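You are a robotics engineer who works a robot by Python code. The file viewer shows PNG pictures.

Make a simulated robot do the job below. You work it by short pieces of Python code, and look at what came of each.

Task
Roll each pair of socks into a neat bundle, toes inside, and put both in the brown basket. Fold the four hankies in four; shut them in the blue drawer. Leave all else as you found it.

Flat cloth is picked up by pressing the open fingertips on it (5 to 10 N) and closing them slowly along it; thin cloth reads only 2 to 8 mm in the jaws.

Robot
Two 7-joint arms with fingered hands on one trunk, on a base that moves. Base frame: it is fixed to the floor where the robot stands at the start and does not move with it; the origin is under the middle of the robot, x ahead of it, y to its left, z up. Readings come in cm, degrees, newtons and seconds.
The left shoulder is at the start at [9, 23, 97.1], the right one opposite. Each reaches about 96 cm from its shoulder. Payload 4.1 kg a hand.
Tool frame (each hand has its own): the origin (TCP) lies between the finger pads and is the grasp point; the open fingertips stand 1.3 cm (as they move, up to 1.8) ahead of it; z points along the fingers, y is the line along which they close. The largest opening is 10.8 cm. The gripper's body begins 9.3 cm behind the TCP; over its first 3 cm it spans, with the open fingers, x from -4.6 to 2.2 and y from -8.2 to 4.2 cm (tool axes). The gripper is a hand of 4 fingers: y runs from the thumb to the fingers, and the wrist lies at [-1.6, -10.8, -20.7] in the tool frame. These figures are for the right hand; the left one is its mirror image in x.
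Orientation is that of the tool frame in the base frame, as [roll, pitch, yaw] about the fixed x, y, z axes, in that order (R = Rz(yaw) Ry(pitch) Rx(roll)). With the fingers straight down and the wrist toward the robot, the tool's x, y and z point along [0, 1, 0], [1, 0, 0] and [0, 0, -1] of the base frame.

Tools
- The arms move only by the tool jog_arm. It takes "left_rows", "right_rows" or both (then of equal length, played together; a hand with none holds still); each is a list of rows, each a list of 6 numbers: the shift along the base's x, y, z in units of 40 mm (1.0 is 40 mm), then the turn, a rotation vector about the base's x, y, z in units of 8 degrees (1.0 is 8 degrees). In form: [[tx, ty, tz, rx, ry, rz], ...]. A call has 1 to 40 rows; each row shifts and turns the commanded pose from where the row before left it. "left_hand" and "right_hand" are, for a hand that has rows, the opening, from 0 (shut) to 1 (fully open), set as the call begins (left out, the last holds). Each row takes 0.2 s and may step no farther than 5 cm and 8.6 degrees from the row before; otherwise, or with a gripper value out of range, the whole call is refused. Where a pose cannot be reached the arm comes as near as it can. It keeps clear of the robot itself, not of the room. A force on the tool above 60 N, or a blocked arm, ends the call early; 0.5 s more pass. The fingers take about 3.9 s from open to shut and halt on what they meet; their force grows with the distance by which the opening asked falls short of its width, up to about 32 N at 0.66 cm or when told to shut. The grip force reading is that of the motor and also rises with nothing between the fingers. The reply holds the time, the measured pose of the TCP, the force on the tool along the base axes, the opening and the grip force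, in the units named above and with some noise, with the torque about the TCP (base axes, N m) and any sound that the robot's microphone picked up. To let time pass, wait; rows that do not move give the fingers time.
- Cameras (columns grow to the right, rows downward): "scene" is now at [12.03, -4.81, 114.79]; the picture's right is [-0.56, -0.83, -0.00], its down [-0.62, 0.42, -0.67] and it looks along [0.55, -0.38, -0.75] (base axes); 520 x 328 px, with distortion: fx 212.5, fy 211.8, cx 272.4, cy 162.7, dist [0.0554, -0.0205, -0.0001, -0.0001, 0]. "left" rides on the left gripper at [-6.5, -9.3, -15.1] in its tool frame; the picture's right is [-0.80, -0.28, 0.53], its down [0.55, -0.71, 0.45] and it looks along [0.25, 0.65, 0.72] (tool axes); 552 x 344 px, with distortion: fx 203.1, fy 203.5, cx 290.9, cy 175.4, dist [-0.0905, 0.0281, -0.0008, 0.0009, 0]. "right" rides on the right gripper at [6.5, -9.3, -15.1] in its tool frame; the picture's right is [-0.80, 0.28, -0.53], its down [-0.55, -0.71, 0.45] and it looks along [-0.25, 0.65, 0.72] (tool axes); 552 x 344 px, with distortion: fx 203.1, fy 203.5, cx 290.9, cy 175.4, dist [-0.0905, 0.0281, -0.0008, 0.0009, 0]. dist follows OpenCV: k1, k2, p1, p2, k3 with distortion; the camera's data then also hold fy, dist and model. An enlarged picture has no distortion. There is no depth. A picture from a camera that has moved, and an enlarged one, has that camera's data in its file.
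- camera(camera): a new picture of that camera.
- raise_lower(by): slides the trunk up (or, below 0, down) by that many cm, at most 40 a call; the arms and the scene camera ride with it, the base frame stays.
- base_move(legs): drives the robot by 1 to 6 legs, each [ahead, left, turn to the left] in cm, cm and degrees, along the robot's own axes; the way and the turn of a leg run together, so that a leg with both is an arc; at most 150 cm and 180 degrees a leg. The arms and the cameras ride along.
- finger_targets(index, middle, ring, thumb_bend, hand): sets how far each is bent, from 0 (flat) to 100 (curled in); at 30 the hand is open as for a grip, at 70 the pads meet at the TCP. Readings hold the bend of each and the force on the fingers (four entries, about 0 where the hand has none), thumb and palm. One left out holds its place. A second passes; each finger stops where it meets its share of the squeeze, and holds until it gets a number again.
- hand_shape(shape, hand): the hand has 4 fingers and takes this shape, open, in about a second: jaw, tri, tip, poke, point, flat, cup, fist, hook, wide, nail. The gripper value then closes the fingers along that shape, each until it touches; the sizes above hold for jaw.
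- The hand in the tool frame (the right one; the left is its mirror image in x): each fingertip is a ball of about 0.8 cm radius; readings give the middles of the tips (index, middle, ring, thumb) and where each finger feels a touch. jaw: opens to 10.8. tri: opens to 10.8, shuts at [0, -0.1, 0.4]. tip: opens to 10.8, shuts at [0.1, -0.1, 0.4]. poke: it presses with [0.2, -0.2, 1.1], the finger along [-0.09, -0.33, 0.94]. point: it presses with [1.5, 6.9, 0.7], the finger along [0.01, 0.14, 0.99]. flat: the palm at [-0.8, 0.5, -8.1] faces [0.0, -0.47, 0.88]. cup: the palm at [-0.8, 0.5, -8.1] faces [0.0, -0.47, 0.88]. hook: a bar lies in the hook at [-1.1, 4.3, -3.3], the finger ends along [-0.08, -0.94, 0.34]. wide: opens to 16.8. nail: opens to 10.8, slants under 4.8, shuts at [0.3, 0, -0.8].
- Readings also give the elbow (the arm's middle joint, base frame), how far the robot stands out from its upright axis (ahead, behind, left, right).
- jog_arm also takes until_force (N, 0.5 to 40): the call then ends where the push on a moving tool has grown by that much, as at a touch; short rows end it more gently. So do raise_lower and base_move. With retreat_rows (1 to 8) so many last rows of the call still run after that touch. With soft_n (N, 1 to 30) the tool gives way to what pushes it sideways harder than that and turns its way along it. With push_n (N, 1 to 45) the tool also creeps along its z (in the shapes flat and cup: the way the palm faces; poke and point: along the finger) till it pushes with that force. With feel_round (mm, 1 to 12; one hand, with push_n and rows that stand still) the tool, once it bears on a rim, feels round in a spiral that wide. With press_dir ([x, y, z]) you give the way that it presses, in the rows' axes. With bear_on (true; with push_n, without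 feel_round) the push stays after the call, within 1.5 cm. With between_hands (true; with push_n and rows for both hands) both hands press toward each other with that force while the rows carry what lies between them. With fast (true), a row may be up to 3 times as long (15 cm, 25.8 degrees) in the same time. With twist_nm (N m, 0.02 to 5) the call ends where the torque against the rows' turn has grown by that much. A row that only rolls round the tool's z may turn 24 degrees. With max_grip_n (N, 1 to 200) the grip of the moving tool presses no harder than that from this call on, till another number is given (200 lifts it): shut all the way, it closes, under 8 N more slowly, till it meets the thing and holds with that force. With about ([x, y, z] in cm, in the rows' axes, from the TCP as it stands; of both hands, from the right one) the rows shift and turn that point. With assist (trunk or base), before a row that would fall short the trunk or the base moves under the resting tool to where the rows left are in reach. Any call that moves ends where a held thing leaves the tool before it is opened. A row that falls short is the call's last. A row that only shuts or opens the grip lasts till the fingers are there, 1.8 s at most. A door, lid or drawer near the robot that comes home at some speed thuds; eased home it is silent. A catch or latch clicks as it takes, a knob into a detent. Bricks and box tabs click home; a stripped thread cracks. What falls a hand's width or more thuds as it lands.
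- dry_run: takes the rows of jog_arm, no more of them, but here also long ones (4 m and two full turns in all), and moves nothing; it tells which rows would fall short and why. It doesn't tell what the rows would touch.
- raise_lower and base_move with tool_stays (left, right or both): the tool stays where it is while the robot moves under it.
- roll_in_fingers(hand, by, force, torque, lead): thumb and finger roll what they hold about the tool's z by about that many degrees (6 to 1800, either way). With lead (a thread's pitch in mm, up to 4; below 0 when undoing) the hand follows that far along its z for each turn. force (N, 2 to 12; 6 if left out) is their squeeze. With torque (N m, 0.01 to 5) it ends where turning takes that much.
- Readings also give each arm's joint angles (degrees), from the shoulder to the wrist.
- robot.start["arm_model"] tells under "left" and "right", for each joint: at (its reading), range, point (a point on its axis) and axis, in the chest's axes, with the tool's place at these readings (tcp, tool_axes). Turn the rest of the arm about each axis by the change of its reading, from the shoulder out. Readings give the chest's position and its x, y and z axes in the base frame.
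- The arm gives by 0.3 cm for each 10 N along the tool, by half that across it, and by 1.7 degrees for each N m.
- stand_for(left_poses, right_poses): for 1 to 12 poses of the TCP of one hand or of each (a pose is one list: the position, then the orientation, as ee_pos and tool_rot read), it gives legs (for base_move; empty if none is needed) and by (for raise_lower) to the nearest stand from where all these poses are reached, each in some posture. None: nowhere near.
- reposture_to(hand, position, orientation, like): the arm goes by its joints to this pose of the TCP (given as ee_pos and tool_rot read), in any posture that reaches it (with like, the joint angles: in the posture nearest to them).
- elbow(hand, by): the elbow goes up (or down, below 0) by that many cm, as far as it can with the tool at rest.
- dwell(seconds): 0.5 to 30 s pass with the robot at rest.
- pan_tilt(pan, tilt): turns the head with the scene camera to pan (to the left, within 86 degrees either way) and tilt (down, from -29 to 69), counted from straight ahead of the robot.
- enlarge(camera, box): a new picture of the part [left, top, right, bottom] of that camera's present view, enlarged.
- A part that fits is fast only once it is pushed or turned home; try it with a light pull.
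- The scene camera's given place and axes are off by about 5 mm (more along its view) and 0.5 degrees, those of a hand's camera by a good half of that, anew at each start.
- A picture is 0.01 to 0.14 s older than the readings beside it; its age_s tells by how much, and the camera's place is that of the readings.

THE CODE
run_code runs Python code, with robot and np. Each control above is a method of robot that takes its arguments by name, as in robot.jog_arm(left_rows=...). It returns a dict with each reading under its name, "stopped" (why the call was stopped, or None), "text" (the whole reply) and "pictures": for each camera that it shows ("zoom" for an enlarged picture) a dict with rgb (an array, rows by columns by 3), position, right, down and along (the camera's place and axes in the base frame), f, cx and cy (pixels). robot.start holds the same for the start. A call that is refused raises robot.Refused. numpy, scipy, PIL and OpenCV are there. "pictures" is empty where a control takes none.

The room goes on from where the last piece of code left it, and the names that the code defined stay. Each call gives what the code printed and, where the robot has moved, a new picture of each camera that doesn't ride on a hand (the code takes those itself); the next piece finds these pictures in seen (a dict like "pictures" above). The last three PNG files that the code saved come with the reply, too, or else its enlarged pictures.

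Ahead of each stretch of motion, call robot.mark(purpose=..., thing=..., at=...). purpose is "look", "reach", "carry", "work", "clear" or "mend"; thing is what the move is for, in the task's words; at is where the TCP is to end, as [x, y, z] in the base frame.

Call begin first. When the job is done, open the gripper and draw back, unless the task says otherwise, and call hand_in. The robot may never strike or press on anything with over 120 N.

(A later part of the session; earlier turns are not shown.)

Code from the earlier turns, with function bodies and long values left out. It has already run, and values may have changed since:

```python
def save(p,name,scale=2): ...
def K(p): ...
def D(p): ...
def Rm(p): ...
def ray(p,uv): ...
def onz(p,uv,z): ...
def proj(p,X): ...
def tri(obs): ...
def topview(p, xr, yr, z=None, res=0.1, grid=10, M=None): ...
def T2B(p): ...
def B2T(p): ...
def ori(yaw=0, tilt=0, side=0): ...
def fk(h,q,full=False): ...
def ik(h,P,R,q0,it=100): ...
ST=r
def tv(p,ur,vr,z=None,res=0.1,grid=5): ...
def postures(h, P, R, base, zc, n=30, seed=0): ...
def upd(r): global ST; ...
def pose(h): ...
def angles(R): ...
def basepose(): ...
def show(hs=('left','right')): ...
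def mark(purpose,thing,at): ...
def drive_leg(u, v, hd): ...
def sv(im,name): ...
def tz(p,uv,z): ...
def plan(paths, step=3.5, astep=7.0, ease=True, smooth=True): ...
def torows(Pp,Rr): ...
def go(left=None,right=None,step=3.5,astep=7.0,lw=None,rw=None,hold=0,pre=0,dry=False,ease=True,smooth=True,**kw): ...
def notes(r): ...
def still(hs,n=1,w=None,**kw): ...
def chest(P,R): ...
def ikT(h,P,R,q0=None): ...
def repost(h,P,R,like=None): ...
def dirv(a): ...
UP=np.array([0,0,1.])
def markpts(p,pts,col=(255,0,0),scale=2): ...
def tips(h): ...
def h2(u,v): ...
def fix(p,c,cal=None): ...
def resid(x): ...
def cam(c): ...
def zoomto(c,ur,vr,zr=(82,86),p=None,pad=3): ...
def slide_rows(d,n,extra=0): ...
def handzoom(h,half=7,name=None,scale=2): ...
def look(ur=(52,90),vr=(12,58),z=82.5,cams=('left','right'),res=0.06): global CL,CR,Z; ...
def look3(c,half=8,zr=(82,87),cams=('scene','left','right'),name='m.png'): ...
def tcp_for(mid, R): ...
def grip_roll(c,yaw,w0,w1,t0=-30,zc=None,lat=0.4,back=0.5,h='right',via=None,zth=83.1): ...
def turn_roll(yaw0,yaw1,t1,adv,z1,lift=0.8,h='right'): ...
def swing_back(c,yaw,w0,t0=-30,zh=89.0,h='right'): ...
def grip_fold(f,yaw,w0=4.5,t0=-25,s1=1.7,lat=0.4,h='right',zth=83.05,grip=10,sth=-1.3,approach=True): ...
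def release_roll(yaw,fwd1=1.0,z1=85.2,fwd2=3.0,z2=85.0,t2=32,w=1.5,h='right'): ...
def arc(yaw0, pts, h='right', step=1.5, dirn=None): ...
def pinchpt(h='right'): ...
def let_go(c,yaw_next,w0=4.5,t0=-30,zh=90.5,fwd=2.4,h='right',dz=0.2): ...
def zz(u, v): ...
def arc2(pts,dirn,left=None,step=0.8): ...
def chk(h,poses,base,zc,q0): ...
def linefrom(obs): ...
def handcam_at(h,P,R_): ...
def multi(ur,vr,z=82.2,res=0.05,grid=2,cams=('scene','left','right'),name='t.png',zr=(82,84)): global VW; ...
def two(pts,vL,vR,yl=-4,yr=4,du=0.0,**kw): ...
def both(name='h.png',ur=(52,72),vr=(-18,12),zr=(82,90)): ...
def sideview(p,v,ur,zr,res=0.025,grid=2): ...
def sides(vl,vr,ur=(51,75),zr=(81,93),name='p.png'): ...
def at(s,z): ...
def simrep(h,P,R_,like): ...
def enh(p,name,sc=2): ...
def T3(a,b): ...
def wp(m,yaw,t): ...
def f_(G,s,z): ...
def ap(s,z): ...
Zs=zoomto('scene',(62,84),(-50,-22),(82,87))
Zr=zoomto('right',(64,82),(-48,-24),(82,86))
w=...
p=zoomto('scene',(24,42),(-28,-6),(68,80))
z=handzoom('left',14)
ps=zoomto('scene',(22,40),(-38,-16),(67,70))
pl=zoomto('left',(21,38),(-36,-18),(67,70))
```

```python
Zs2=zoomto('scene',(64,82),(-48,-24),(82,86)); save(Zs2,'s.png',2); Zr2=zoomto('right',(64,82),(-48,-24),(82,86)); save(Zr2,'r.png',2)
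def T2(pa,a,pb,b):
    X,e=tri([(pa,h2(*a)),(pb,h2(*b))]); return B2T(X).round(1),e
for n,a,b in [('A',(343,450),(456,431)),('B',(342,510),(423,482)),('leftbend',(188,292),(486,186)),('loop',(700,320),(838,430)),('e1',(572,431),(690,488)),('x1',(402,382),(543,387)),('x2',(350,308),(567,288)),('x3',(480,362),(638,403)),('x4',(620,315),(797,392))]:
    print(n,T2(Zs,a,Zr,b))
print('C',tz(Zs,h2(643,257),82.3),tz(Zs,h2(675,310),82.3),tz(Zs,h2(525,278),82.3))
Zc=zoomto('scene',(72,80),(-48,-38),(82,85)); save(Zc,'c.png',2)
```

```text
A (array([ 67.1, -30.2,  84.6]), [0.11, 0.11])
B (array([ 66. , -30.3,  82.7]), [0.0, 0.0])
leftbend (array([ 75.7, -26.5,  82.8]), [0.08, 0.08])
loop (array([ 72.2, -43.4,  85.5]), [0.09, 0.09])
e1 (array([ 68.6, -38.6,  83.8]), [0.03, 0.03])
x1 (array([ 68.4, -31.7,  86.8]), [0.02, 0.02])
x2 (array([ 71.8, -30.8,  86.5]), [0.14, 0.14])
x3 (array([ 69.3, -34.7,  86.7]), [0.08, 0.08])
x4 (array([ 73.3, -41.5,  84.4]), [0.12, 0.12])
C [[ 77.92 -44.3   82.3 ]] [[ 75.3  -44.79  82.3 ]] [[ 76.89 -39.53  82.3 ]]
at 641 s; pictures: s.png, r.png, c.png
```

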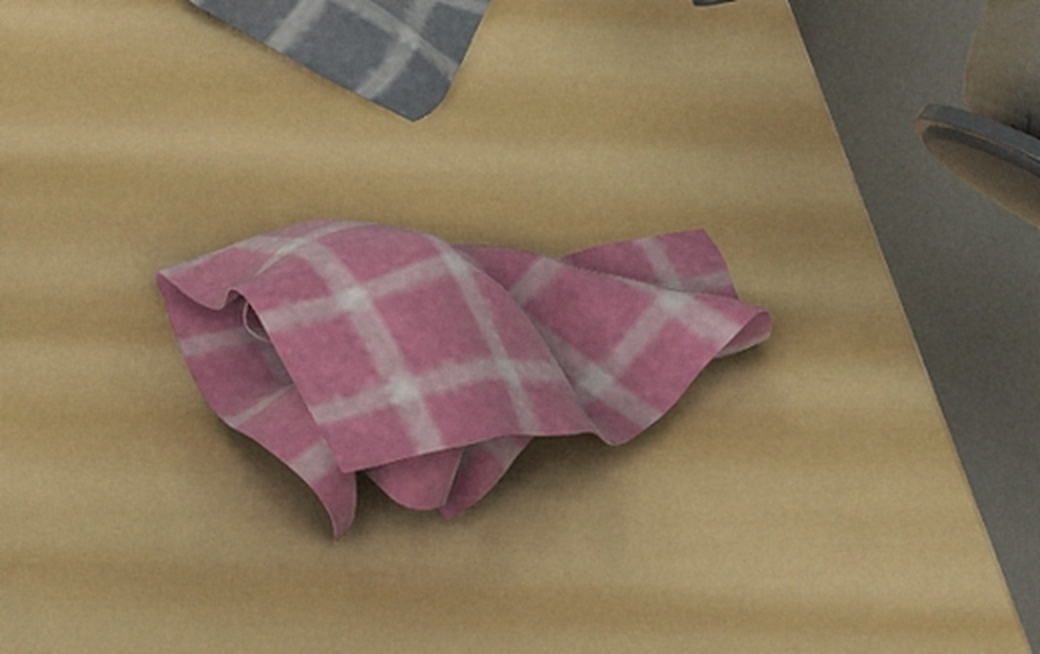

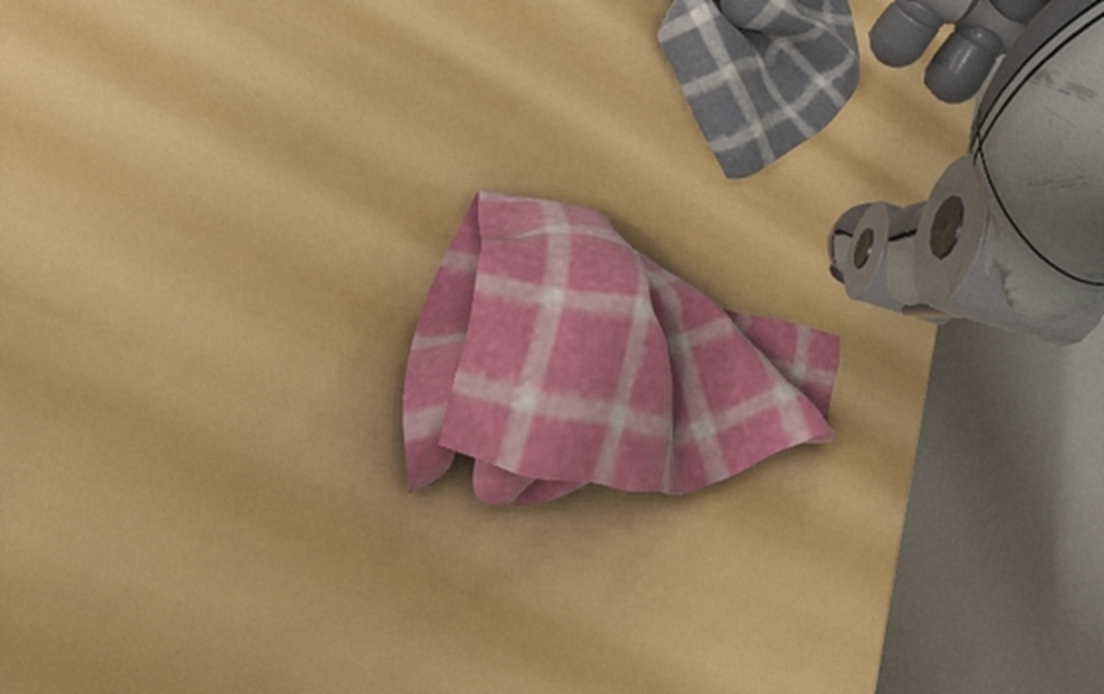

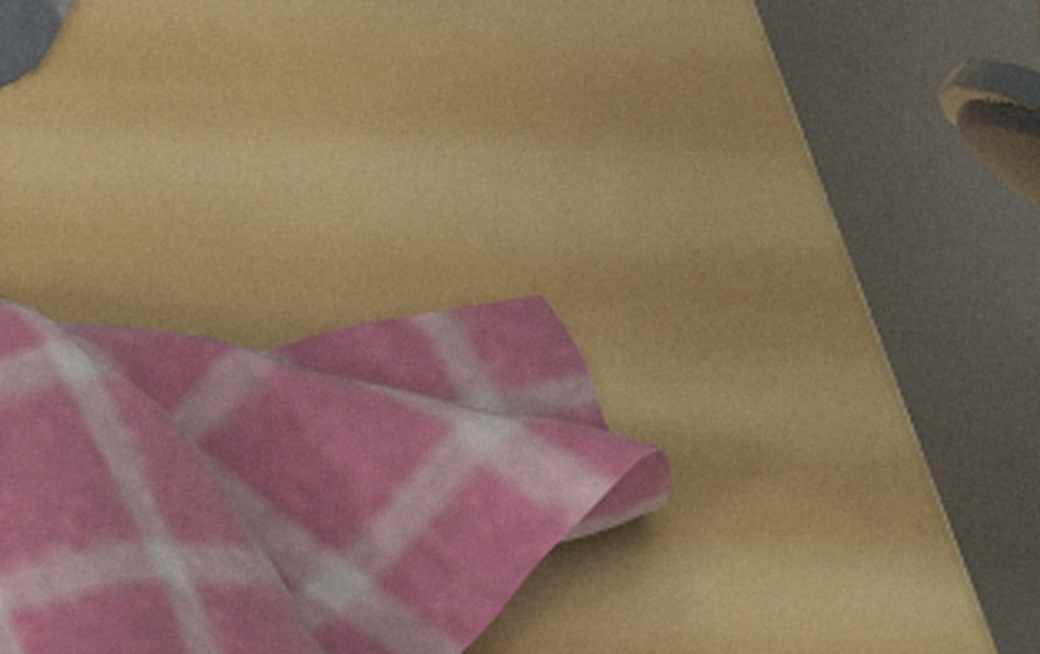

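```python
w=[((54,-18,94),ori(-80,-18)),((67.5,-21.5,89.5),ori(-78,-35))]
chk('left',w,basepose(),132,ST['left_joint angles']); r=go(left=w,dry=True)
if 'every row' in r['text']:
    mark('reach','pink hankie',w[-1][0]); go(left=w,lw=3.2); show(['left'])
    Zl=zoomto('left',(65,76),(-36,-26),(82,87)); save(Zl,'l.png',2); Zs=zoomto('scene',(64,77),(-38,-25),(82,87)); save(Zs,'s.png',2); Zr=zoomto('right',(64,77),(-38,-25),(82,87)); save(Zr,'r.png',2)
```

```text
l [ 54 -18  94] [-80. -18.  -0.] q [ 39.  28. -71. 120.  34. -45.  14.] e 0.0 elb [ 44.  32. 106.] wr [ 53.  -1. 110.]
l [ 67.5 -21.5  89.5] [-78. -35.  -0.] q [ 50.  25. -80.  91.  57.  -5.  -4.] e 0.0 elb [ 49.  28. 110.] wr [ 65.  -1. 100.]
9 rows; every row is in reach
left fingertips at the last pose, as now bent (base frame): [[58.3, -40.7, 90.3], [60.1, -40.8, 90.3], [61.8, -40.7, 90.7], [59.4, -37.2, 88.0]]
  >> left joints allow a turn about the tool's z of: [160.0, -50.0]
left pos [ 67.56 -21.38  89.42] ypr [-78.  -34.9   0.2] F [-1.1 -0.7 -1. ] w 3.21 gf 0.1 ff [0.0, 0.1, 0.0, 0.1, 0.0, 0.0] q [ 48.  26. -78.  92.  57.  -6.  -5.] elb [ 49.  28. 110.]
t 642.9 base [11.   -5.09 -0.3 ] chest z 131.96
at 643 s; pictures: scene, l.png, s.png, r.png
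```

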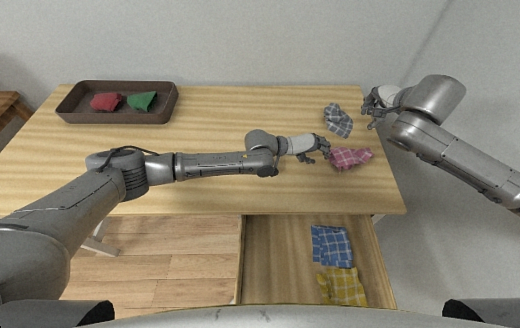

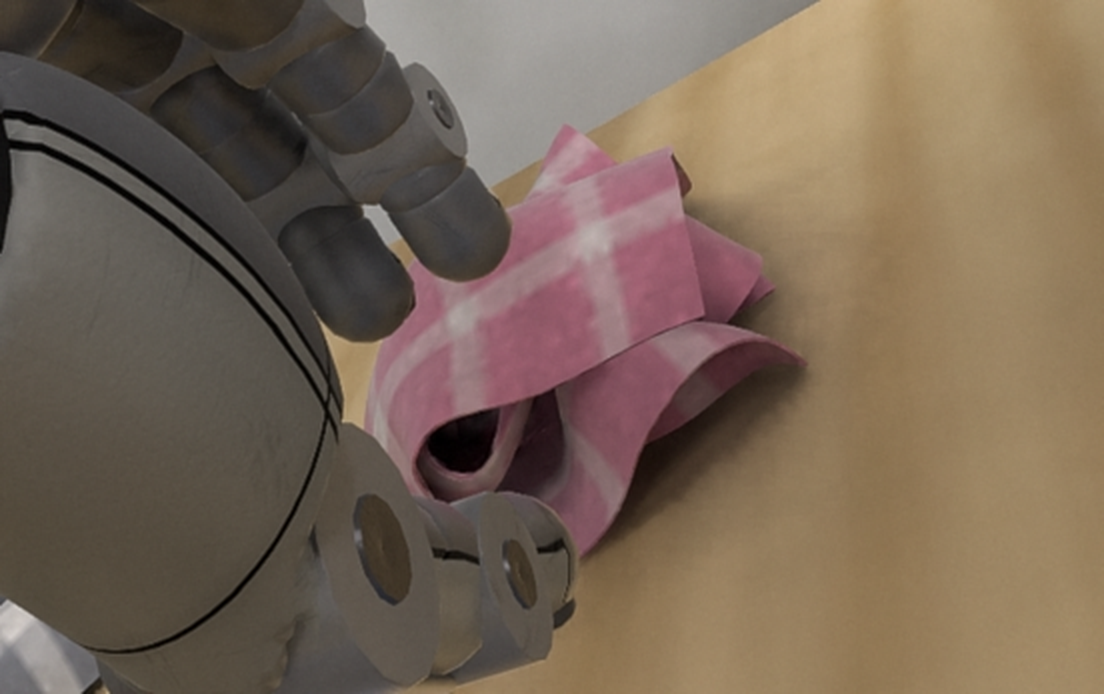

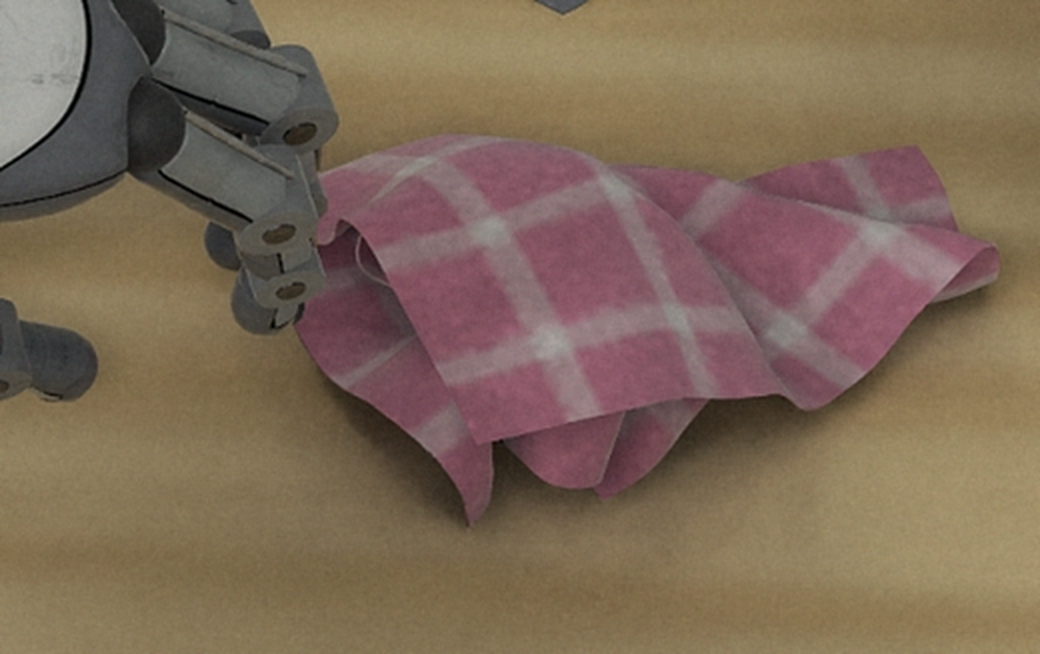

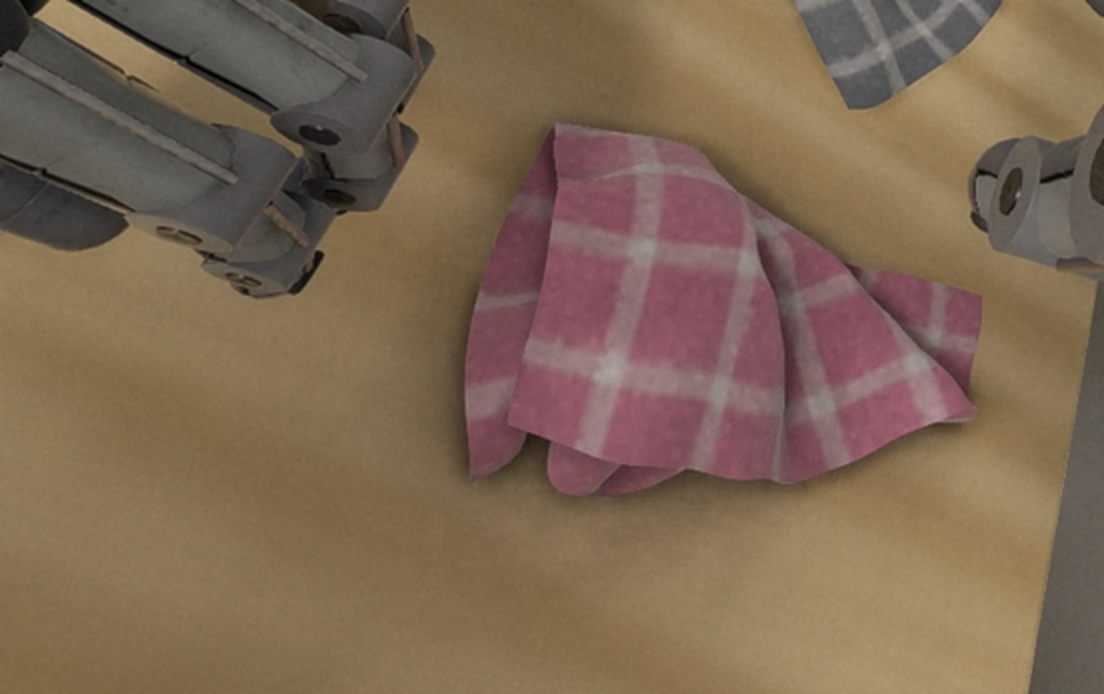

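```python
def TN(*obs):
    X,e=tri([(p,h2(*a)) for p,a in obs]); return B2T(X).round(1),e
P_={'A':((477,443),(509,424),(704,318)),'B':((471,526),(472,482),(806,362)),'x1':((551,346),(610,372),(592,243)),'x2':((491,233),(643,250),(459,322)),
 'e_near1':((585,418),(590,451),(684,208)),'e_left1':((443,375),(526,352),(614,355)),'e_left2':((378,260),(552,234),(467,414)),'Dtip':((605,499),(603,494),(774,288)),'Dloop':((598,487),(590,492),(762,260))}
for k,(a,b,c) in P_.items(): print(k,TN((Zs,a),(Zr,b),(Zl,c)))
print('e_near2',TN((Zs,(705,397)),(Zr,(702,470))),'Bs1',TN((Zs,(425,443)),(Zr,(468,402)),(Zl,(685,378))),'C',TN((Zs,(918,146)),(Zr,(981,295))))
```

```text
A (array([ 67.4, -30.3,  83.9]), [0.18, 0.21, 0.13])
B (array([ 66.3, -30.4,  82. ]), [0.18, 0.2, 0.14])
x1 (array([ 69. , -31.9,  85.8]), [0.15, 0.21, 0.17])
x2 (array([ 72.3, -31. ,  86. ]), [0.17, 0.2, 0.17])
e_near1 (array([ 67.2, -32.5,  85.3]), [0.18, 0.18, 0.1])
e_left1 (array([ 69.1, -29.7,  84.4]), [0.19, 0.27, 0.2])
e_left2 (array([ 71.9, -28.4,  85.3]), [0.18, 0.27, 0.18])
Dtip (array([ 67.2, -33.9,  81.9]), [0.15, 0.17, 0.11])
Dloop (array([ 66.9, -33.4,  82.9]), [0.15, 0.15, 0.09])
e_near2 (array([ 67.6, -35.3,  85.9]), [0.06, 0.06]) Bs1 (array([ 67.7, -29.1,  83.6]), [0.22, 0.35, 0.35]) C (array([ 77.2, -43.7,  83.2]), [0.07, 0.07])
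at 643 s; pictures: none, as the robot has not moved
```

```python
def tcp_thumb(th,R_,w): return np.array(th,float)-R_@np.array([0,-(w+1.6)/2,0.25])
RA=ori(-18,-40); th=np.array([68.1,-32.8,84.65]); d=dirv(-18)
w=[((64.5,-26,89),ori(-45,-38)),(tcp_thumb(th-3.2*d+0.5*UP,RA,3.0),RA)]
chk('left',w+[(tcp_thumb(th,RA,3.0),RA)],basepose(),132,ST['left_joint angles']); r=go(left=w,dry=True)
if 'every row' in r['text']:
    mark('reach','pink hankie',tcp_thumb(th,RA,3.0)); go(left=w,lw=3.0,step=2.5); show(['left']); print(tips('left'))
    Zl=zoomto('left',(63,73),(-37,-28),(82,87)); save(Zl,'l.png',2); Zs=zoomto('scene',(62,77),(-38,-25),(82,87)); save(Zs,'s.png',2); Zr=zoomto('right',(62,77),(-38,-25),(82,87)); save(Zr,'r.png',2)
```

```text
l [ 64.5 -26.   89. ] [-45. -38.   0.] q [  5. -11. -44.  90.  -7. -26.   2.] e 0.0 elb [23. 10. 95.] wr [ 51. -10.  99.]
l [ 66.58 -32.31  86.82] [-18. -40.  -0.] q [-18. -22. -17.  74. -65.  -1.  10.] e 33.5 elb [11.  4. 97.] wr [41. -2. 85.]
l [ 69.62 -33.29  86.32] [-18. -40.  -0.] q [ 19. -22. -42.  48. -91. -34.  96.] e 1.5 elb [ 30.   2. 100.] wr [ 50. -24.  95.]
10 rows; every row is in reach
left fingertips at the last pose, as now bent (base frame): [[56.6, -50.8, 88.0], [57.7, -49.4, 88.1], [58.4, -47.8, 88.4], [54.1, -48.0, 85.1]]
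  >> left joints allow a turn about the tool's z of: [140.0, -10.0]
left pos [ 66.51 -32.35  86.87] ypr [-18.4 -40.1   0.3] F [-2.  -1.1 -0.3] w 3.08 gf 0.1 ff [0.0, 0.0, 0.0, 0.0, 0.0, 0.0] q [ 46.  -6. -95.  63. -37. -69. 110.] elb [ 44.   8. 105.]
t 647.1 base [11.   -5.09 -0.3 ] chest z 132.09
[[ 68.06 -33.67  87.88]
 [ 68.74 -32.01  88.05]
 [ 69.08 -30.24  88.35]
 [ 65.07 -31.79  85.16]]
at 647 s; pictures: scene, l.png, s.png, r.png
```

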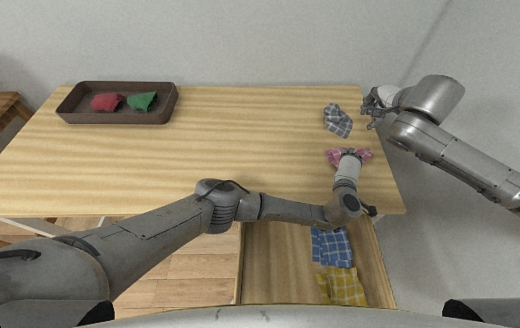

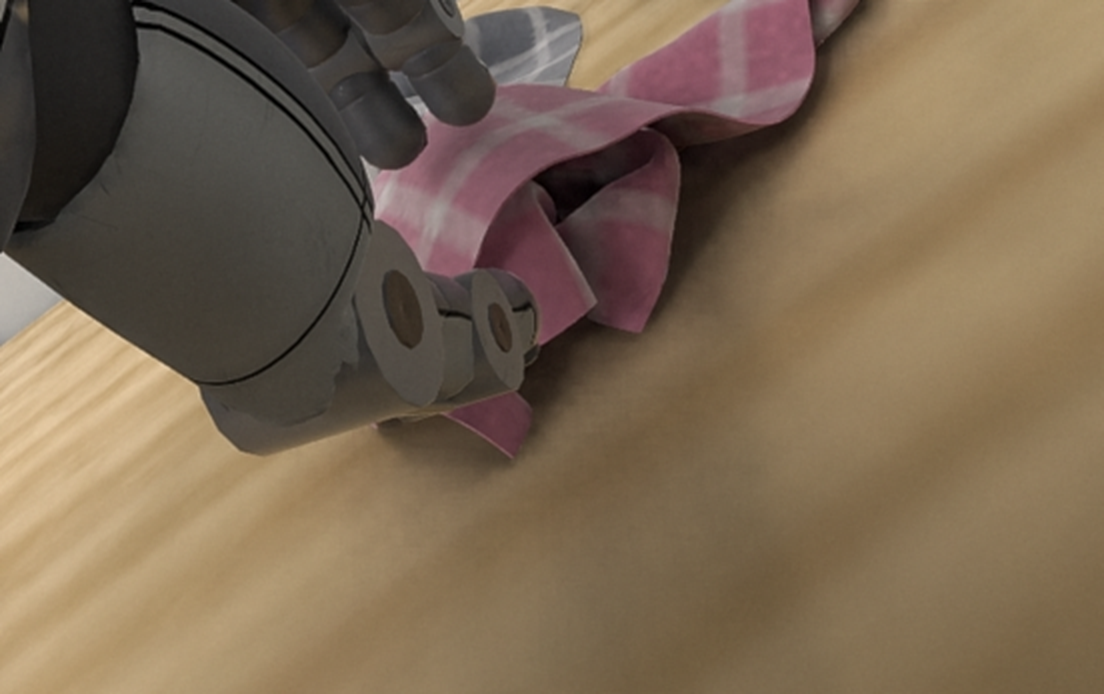

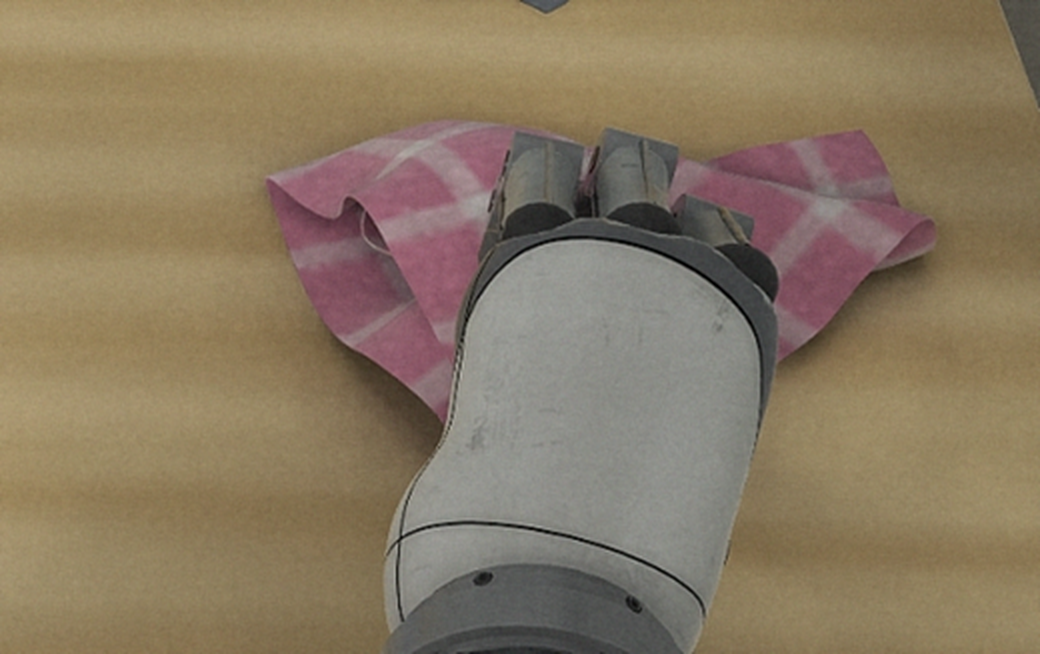

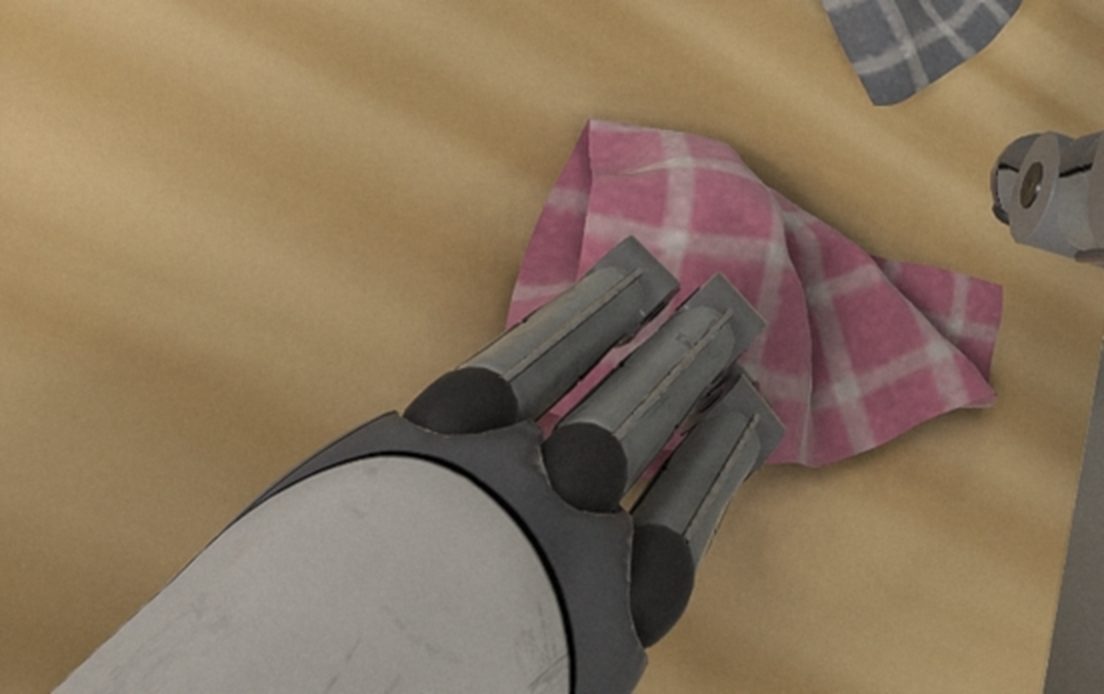

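```python
th=np.array([68.0,-33.8,85.0]); PA=tcp_thumb(th,RA,3.0)
r=go(left=[(tcp_thumb(th-1.8*d,RA,3.0),RA),(PA,RA)],step=1.0); show(['left']); print(tips('left'))
Zl=zoomto('left',(63,73),(-38,-29),(82,87)); save(Zl,'l0.png',2)
```

```text
>> left joints allow a turn about the tool's z of: [140.0, -10.0]
left pos [ 69.49 -34.39  86.59] ypr [-18.  -40.   -0.1] F [-3.3 -0.1 -1.3] w 3.08 gf 0.0 ff [0.0, 0.0, 0.1, 0.0, 0.0, 0.0] q [ 50. -10. -97.  54. -32. -65. 115.] elb [ 44.   5. 107.]
t 648.6 base [11.   -5.09 -0.3 ] chest z 132.05
[[ 71.05 -35.71  87.6 ]
 [ 71.72 -34.05  87.76]
 [ 72.06 -32.27  88.05]
 [ 68.04 -33.85  84.88]]
at 649 s; pictures: scene, l0.png
```

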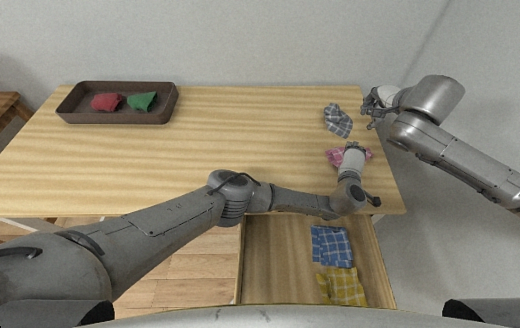

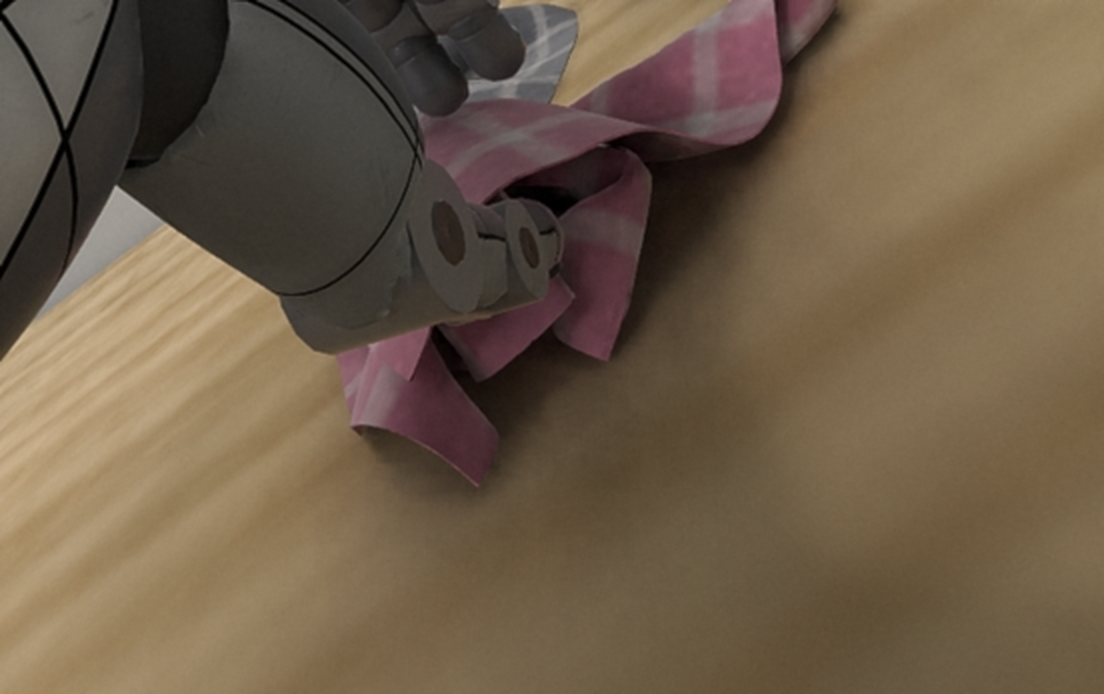

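```python
go(left=[(pose('left')[0]+0.9*d+0.1*UP,RA)],step=1.0)
r=upd(robot.jog_arm(left_rows=slide_rows(-1.3*RA[:,1],6,3),left_hand=0,max_grip_n=10)); show(['left'])
mark('work','pink hankie',(68,-29,93))
go(left=[((68.5,-32.5,89.5),ori(-20,-35)),((68,-29,93),ori(-25,-28))],step=2); show(['left'])
Zl=zoomto('left',(62,78),(-44,-24),(82,92)); save(Zl,'l.png',2); Zs=zoomto('scene',(62,80),(-46,-22),(82,92)); save(Zs,'s.png',2); Zr=zoomto('right',(62,80),(-46,-22),(82,92)); save(Zr,'r.png',2)
```

```text
>> left joints allow a turn about the tool's z of: [130.0, 0.0]
left pos [ 69.4  -34.37  85.85] ypr [-17.9 -40.1  -0.1] F [-0.2 -1.4 -0.3] w 0.0 gf 9.5 ff [0.1, 0.0, 0.0, 0.0, 0.0, 0.0] q [ 50. -10. -98.  52. -33. -65. 116.] elb [ 44.   5. 106.]
t 651.6 base [11.   -5.09 -0.3 ] chest z 132.05
  >> left joints allow a turn about the tool's z of: [150.0, -50.0]
left pos [ 67.97 -28.93  93.03] ypr [-25.  -27.8   0.3] F [ 0.7 -1.8 -2.2] w 0.0 gf 10.8 ff [0.0, 0.0, 0.0, 0.0, 0.1, 0.1] q [ 57.   6. -92.  87. -13. -70.  97.] elb [ 51.  14. 111.]
t 653.5 base [11.   -5.09 -0.3 ] chest z 131.96
at 654 s; pictures: scene, l.png, s.png, r.png
```

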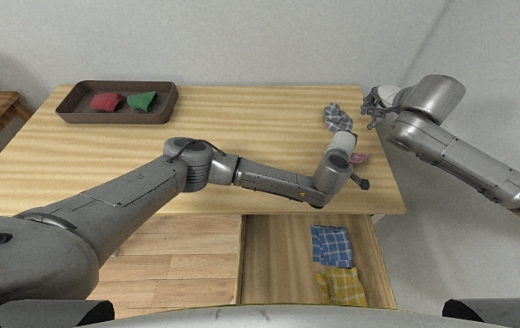

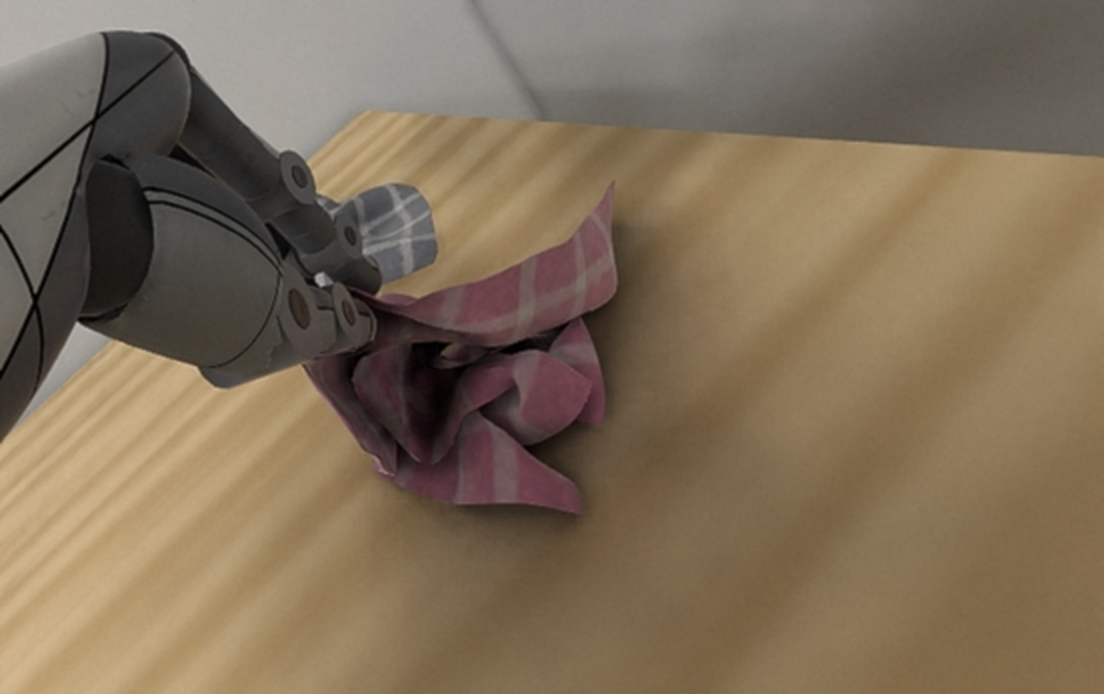

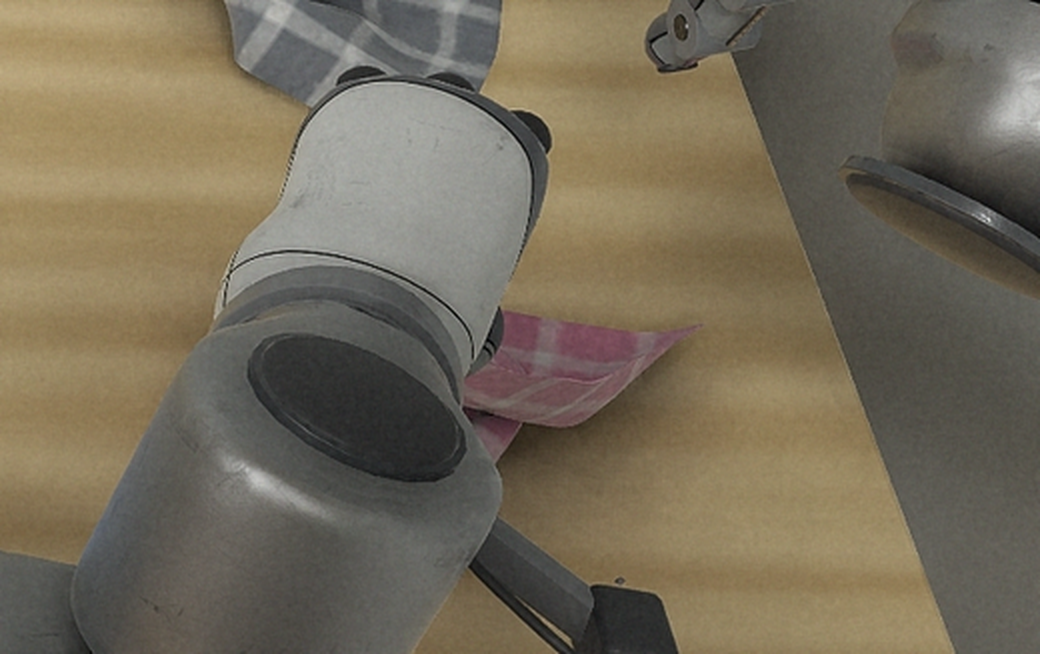

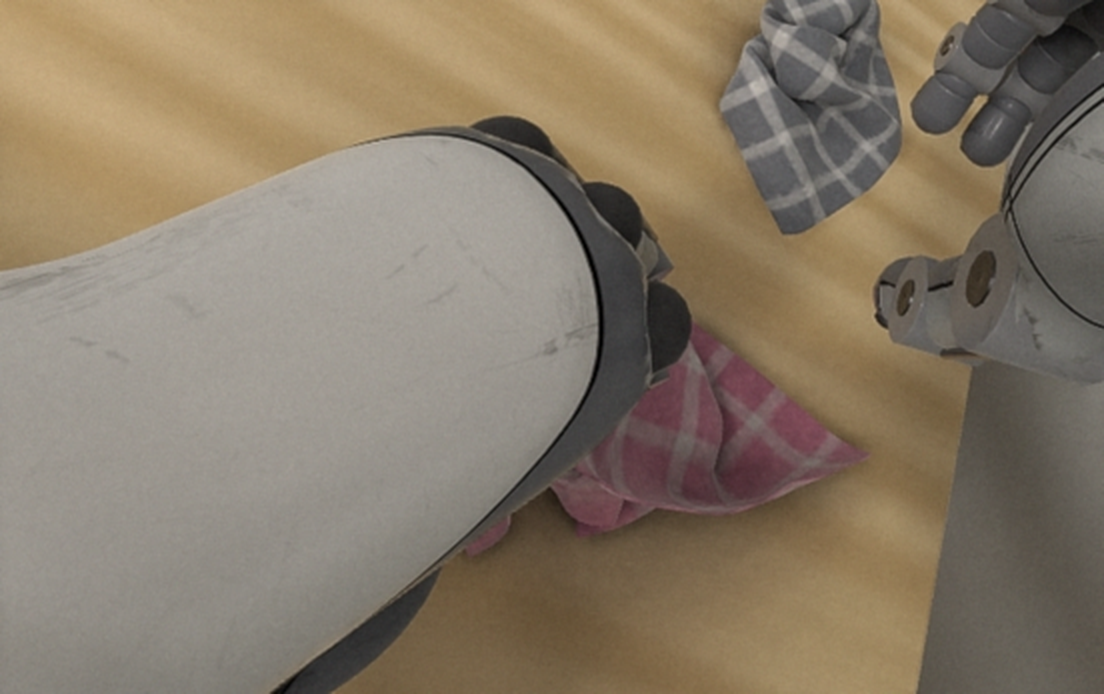

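```python
mark('work','pink hankie',(72,5,100))
w=[((69,-18,100),ori(-22,-20)),((71,-6,102),ori(-15,-15)),((72,6,99),ori(-10,-12))]
r=go(left=w,dry=True)
if 'every row' in r['text']:
    go(left=w,step=2.8); show(['left'])
    Zl=zoomto('left',(62,82),(-18,10),(82,99)); save(Zl,'l.png',2); Zs=zoomto('scene',(60,84),(-22,10),(82,95)); save(Zs,'s.png',2); save(cam('right'),'r.png',2)
```

```text
12 rows; every row is in reach
left fingertips at the last pose, as now bent (base frame): [[71.1, -14.7, 98.6], [71.8, -12.9, 98.5], [72.3, -11.2, 98.9], [70.3, -13.4, 98.5]]
  >> left joints allow a turn about the tool's z of: [360.0, -90.0]
left pos [72.06  6.08 99.04] ypr [-10.1 -12.3  -0.2] F [ 0.1 -2.1  0.8] w 0.0 gf 9.5 ff [0.0, 0.0, 0.1, 0.1, 0.0, 0.1] q [ 53.  52. -80. 123.  10. -70.  88.] elb [ 47.  43. 120.]
t 657.4 base [11.   -5.09 -0.3 ] chest z 131.95
at 658 s; pictures: scene, l.png, s.png, r.png
```

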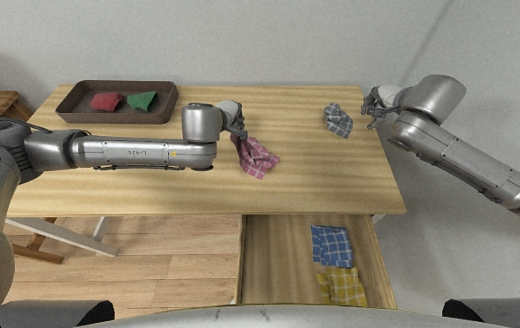

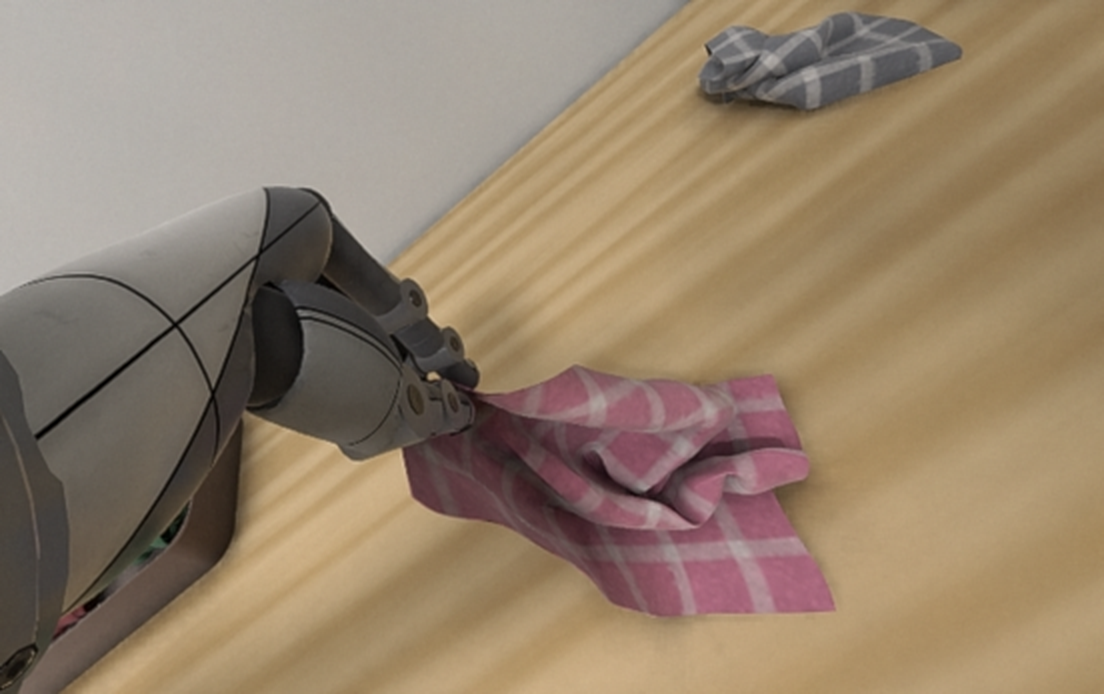

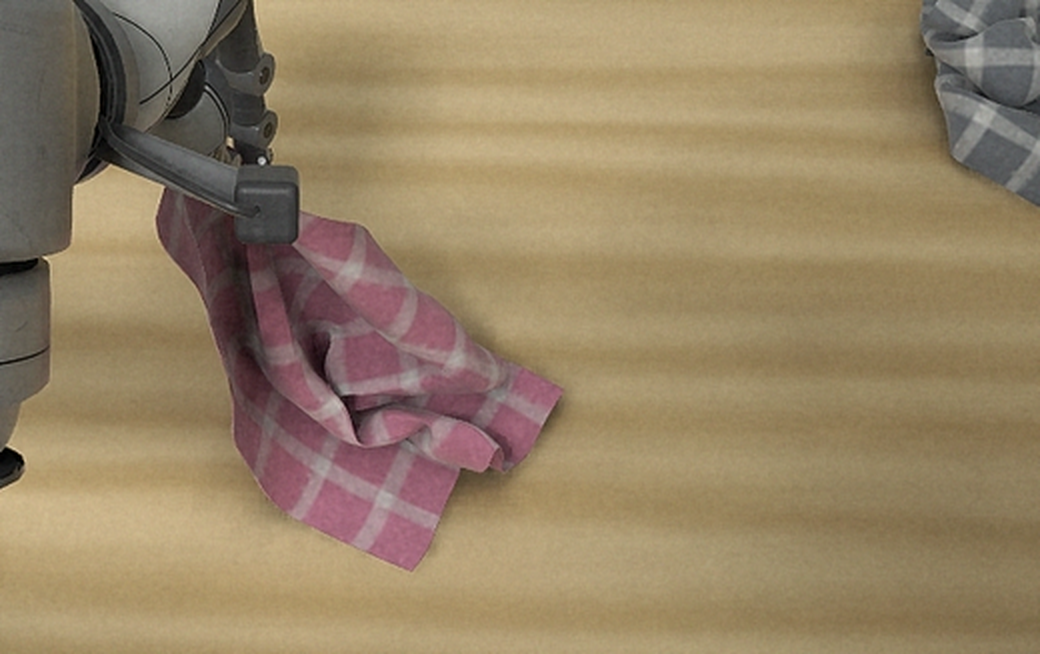

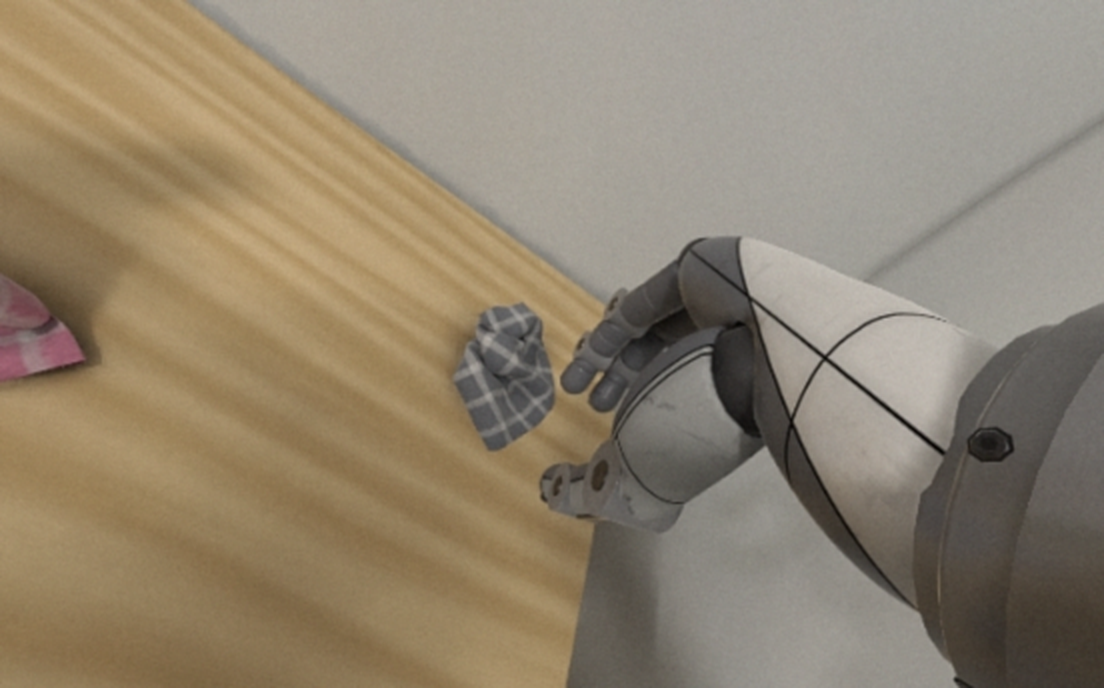

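```python
Zl=zoomto('left',(64,77),(-10,4),(82,90)); enh(Zl,'l.png'); Zs=zoomto('scene',(62,78),(-10,6),(82,90)); enh(Zs,'s.png'); Zr=zoomto('right',(64,78),(-12,2),(82,88)); enh(Zr,'r.png')
```

```text
at 658 s; pictures: l.png, s.png, r.png
```

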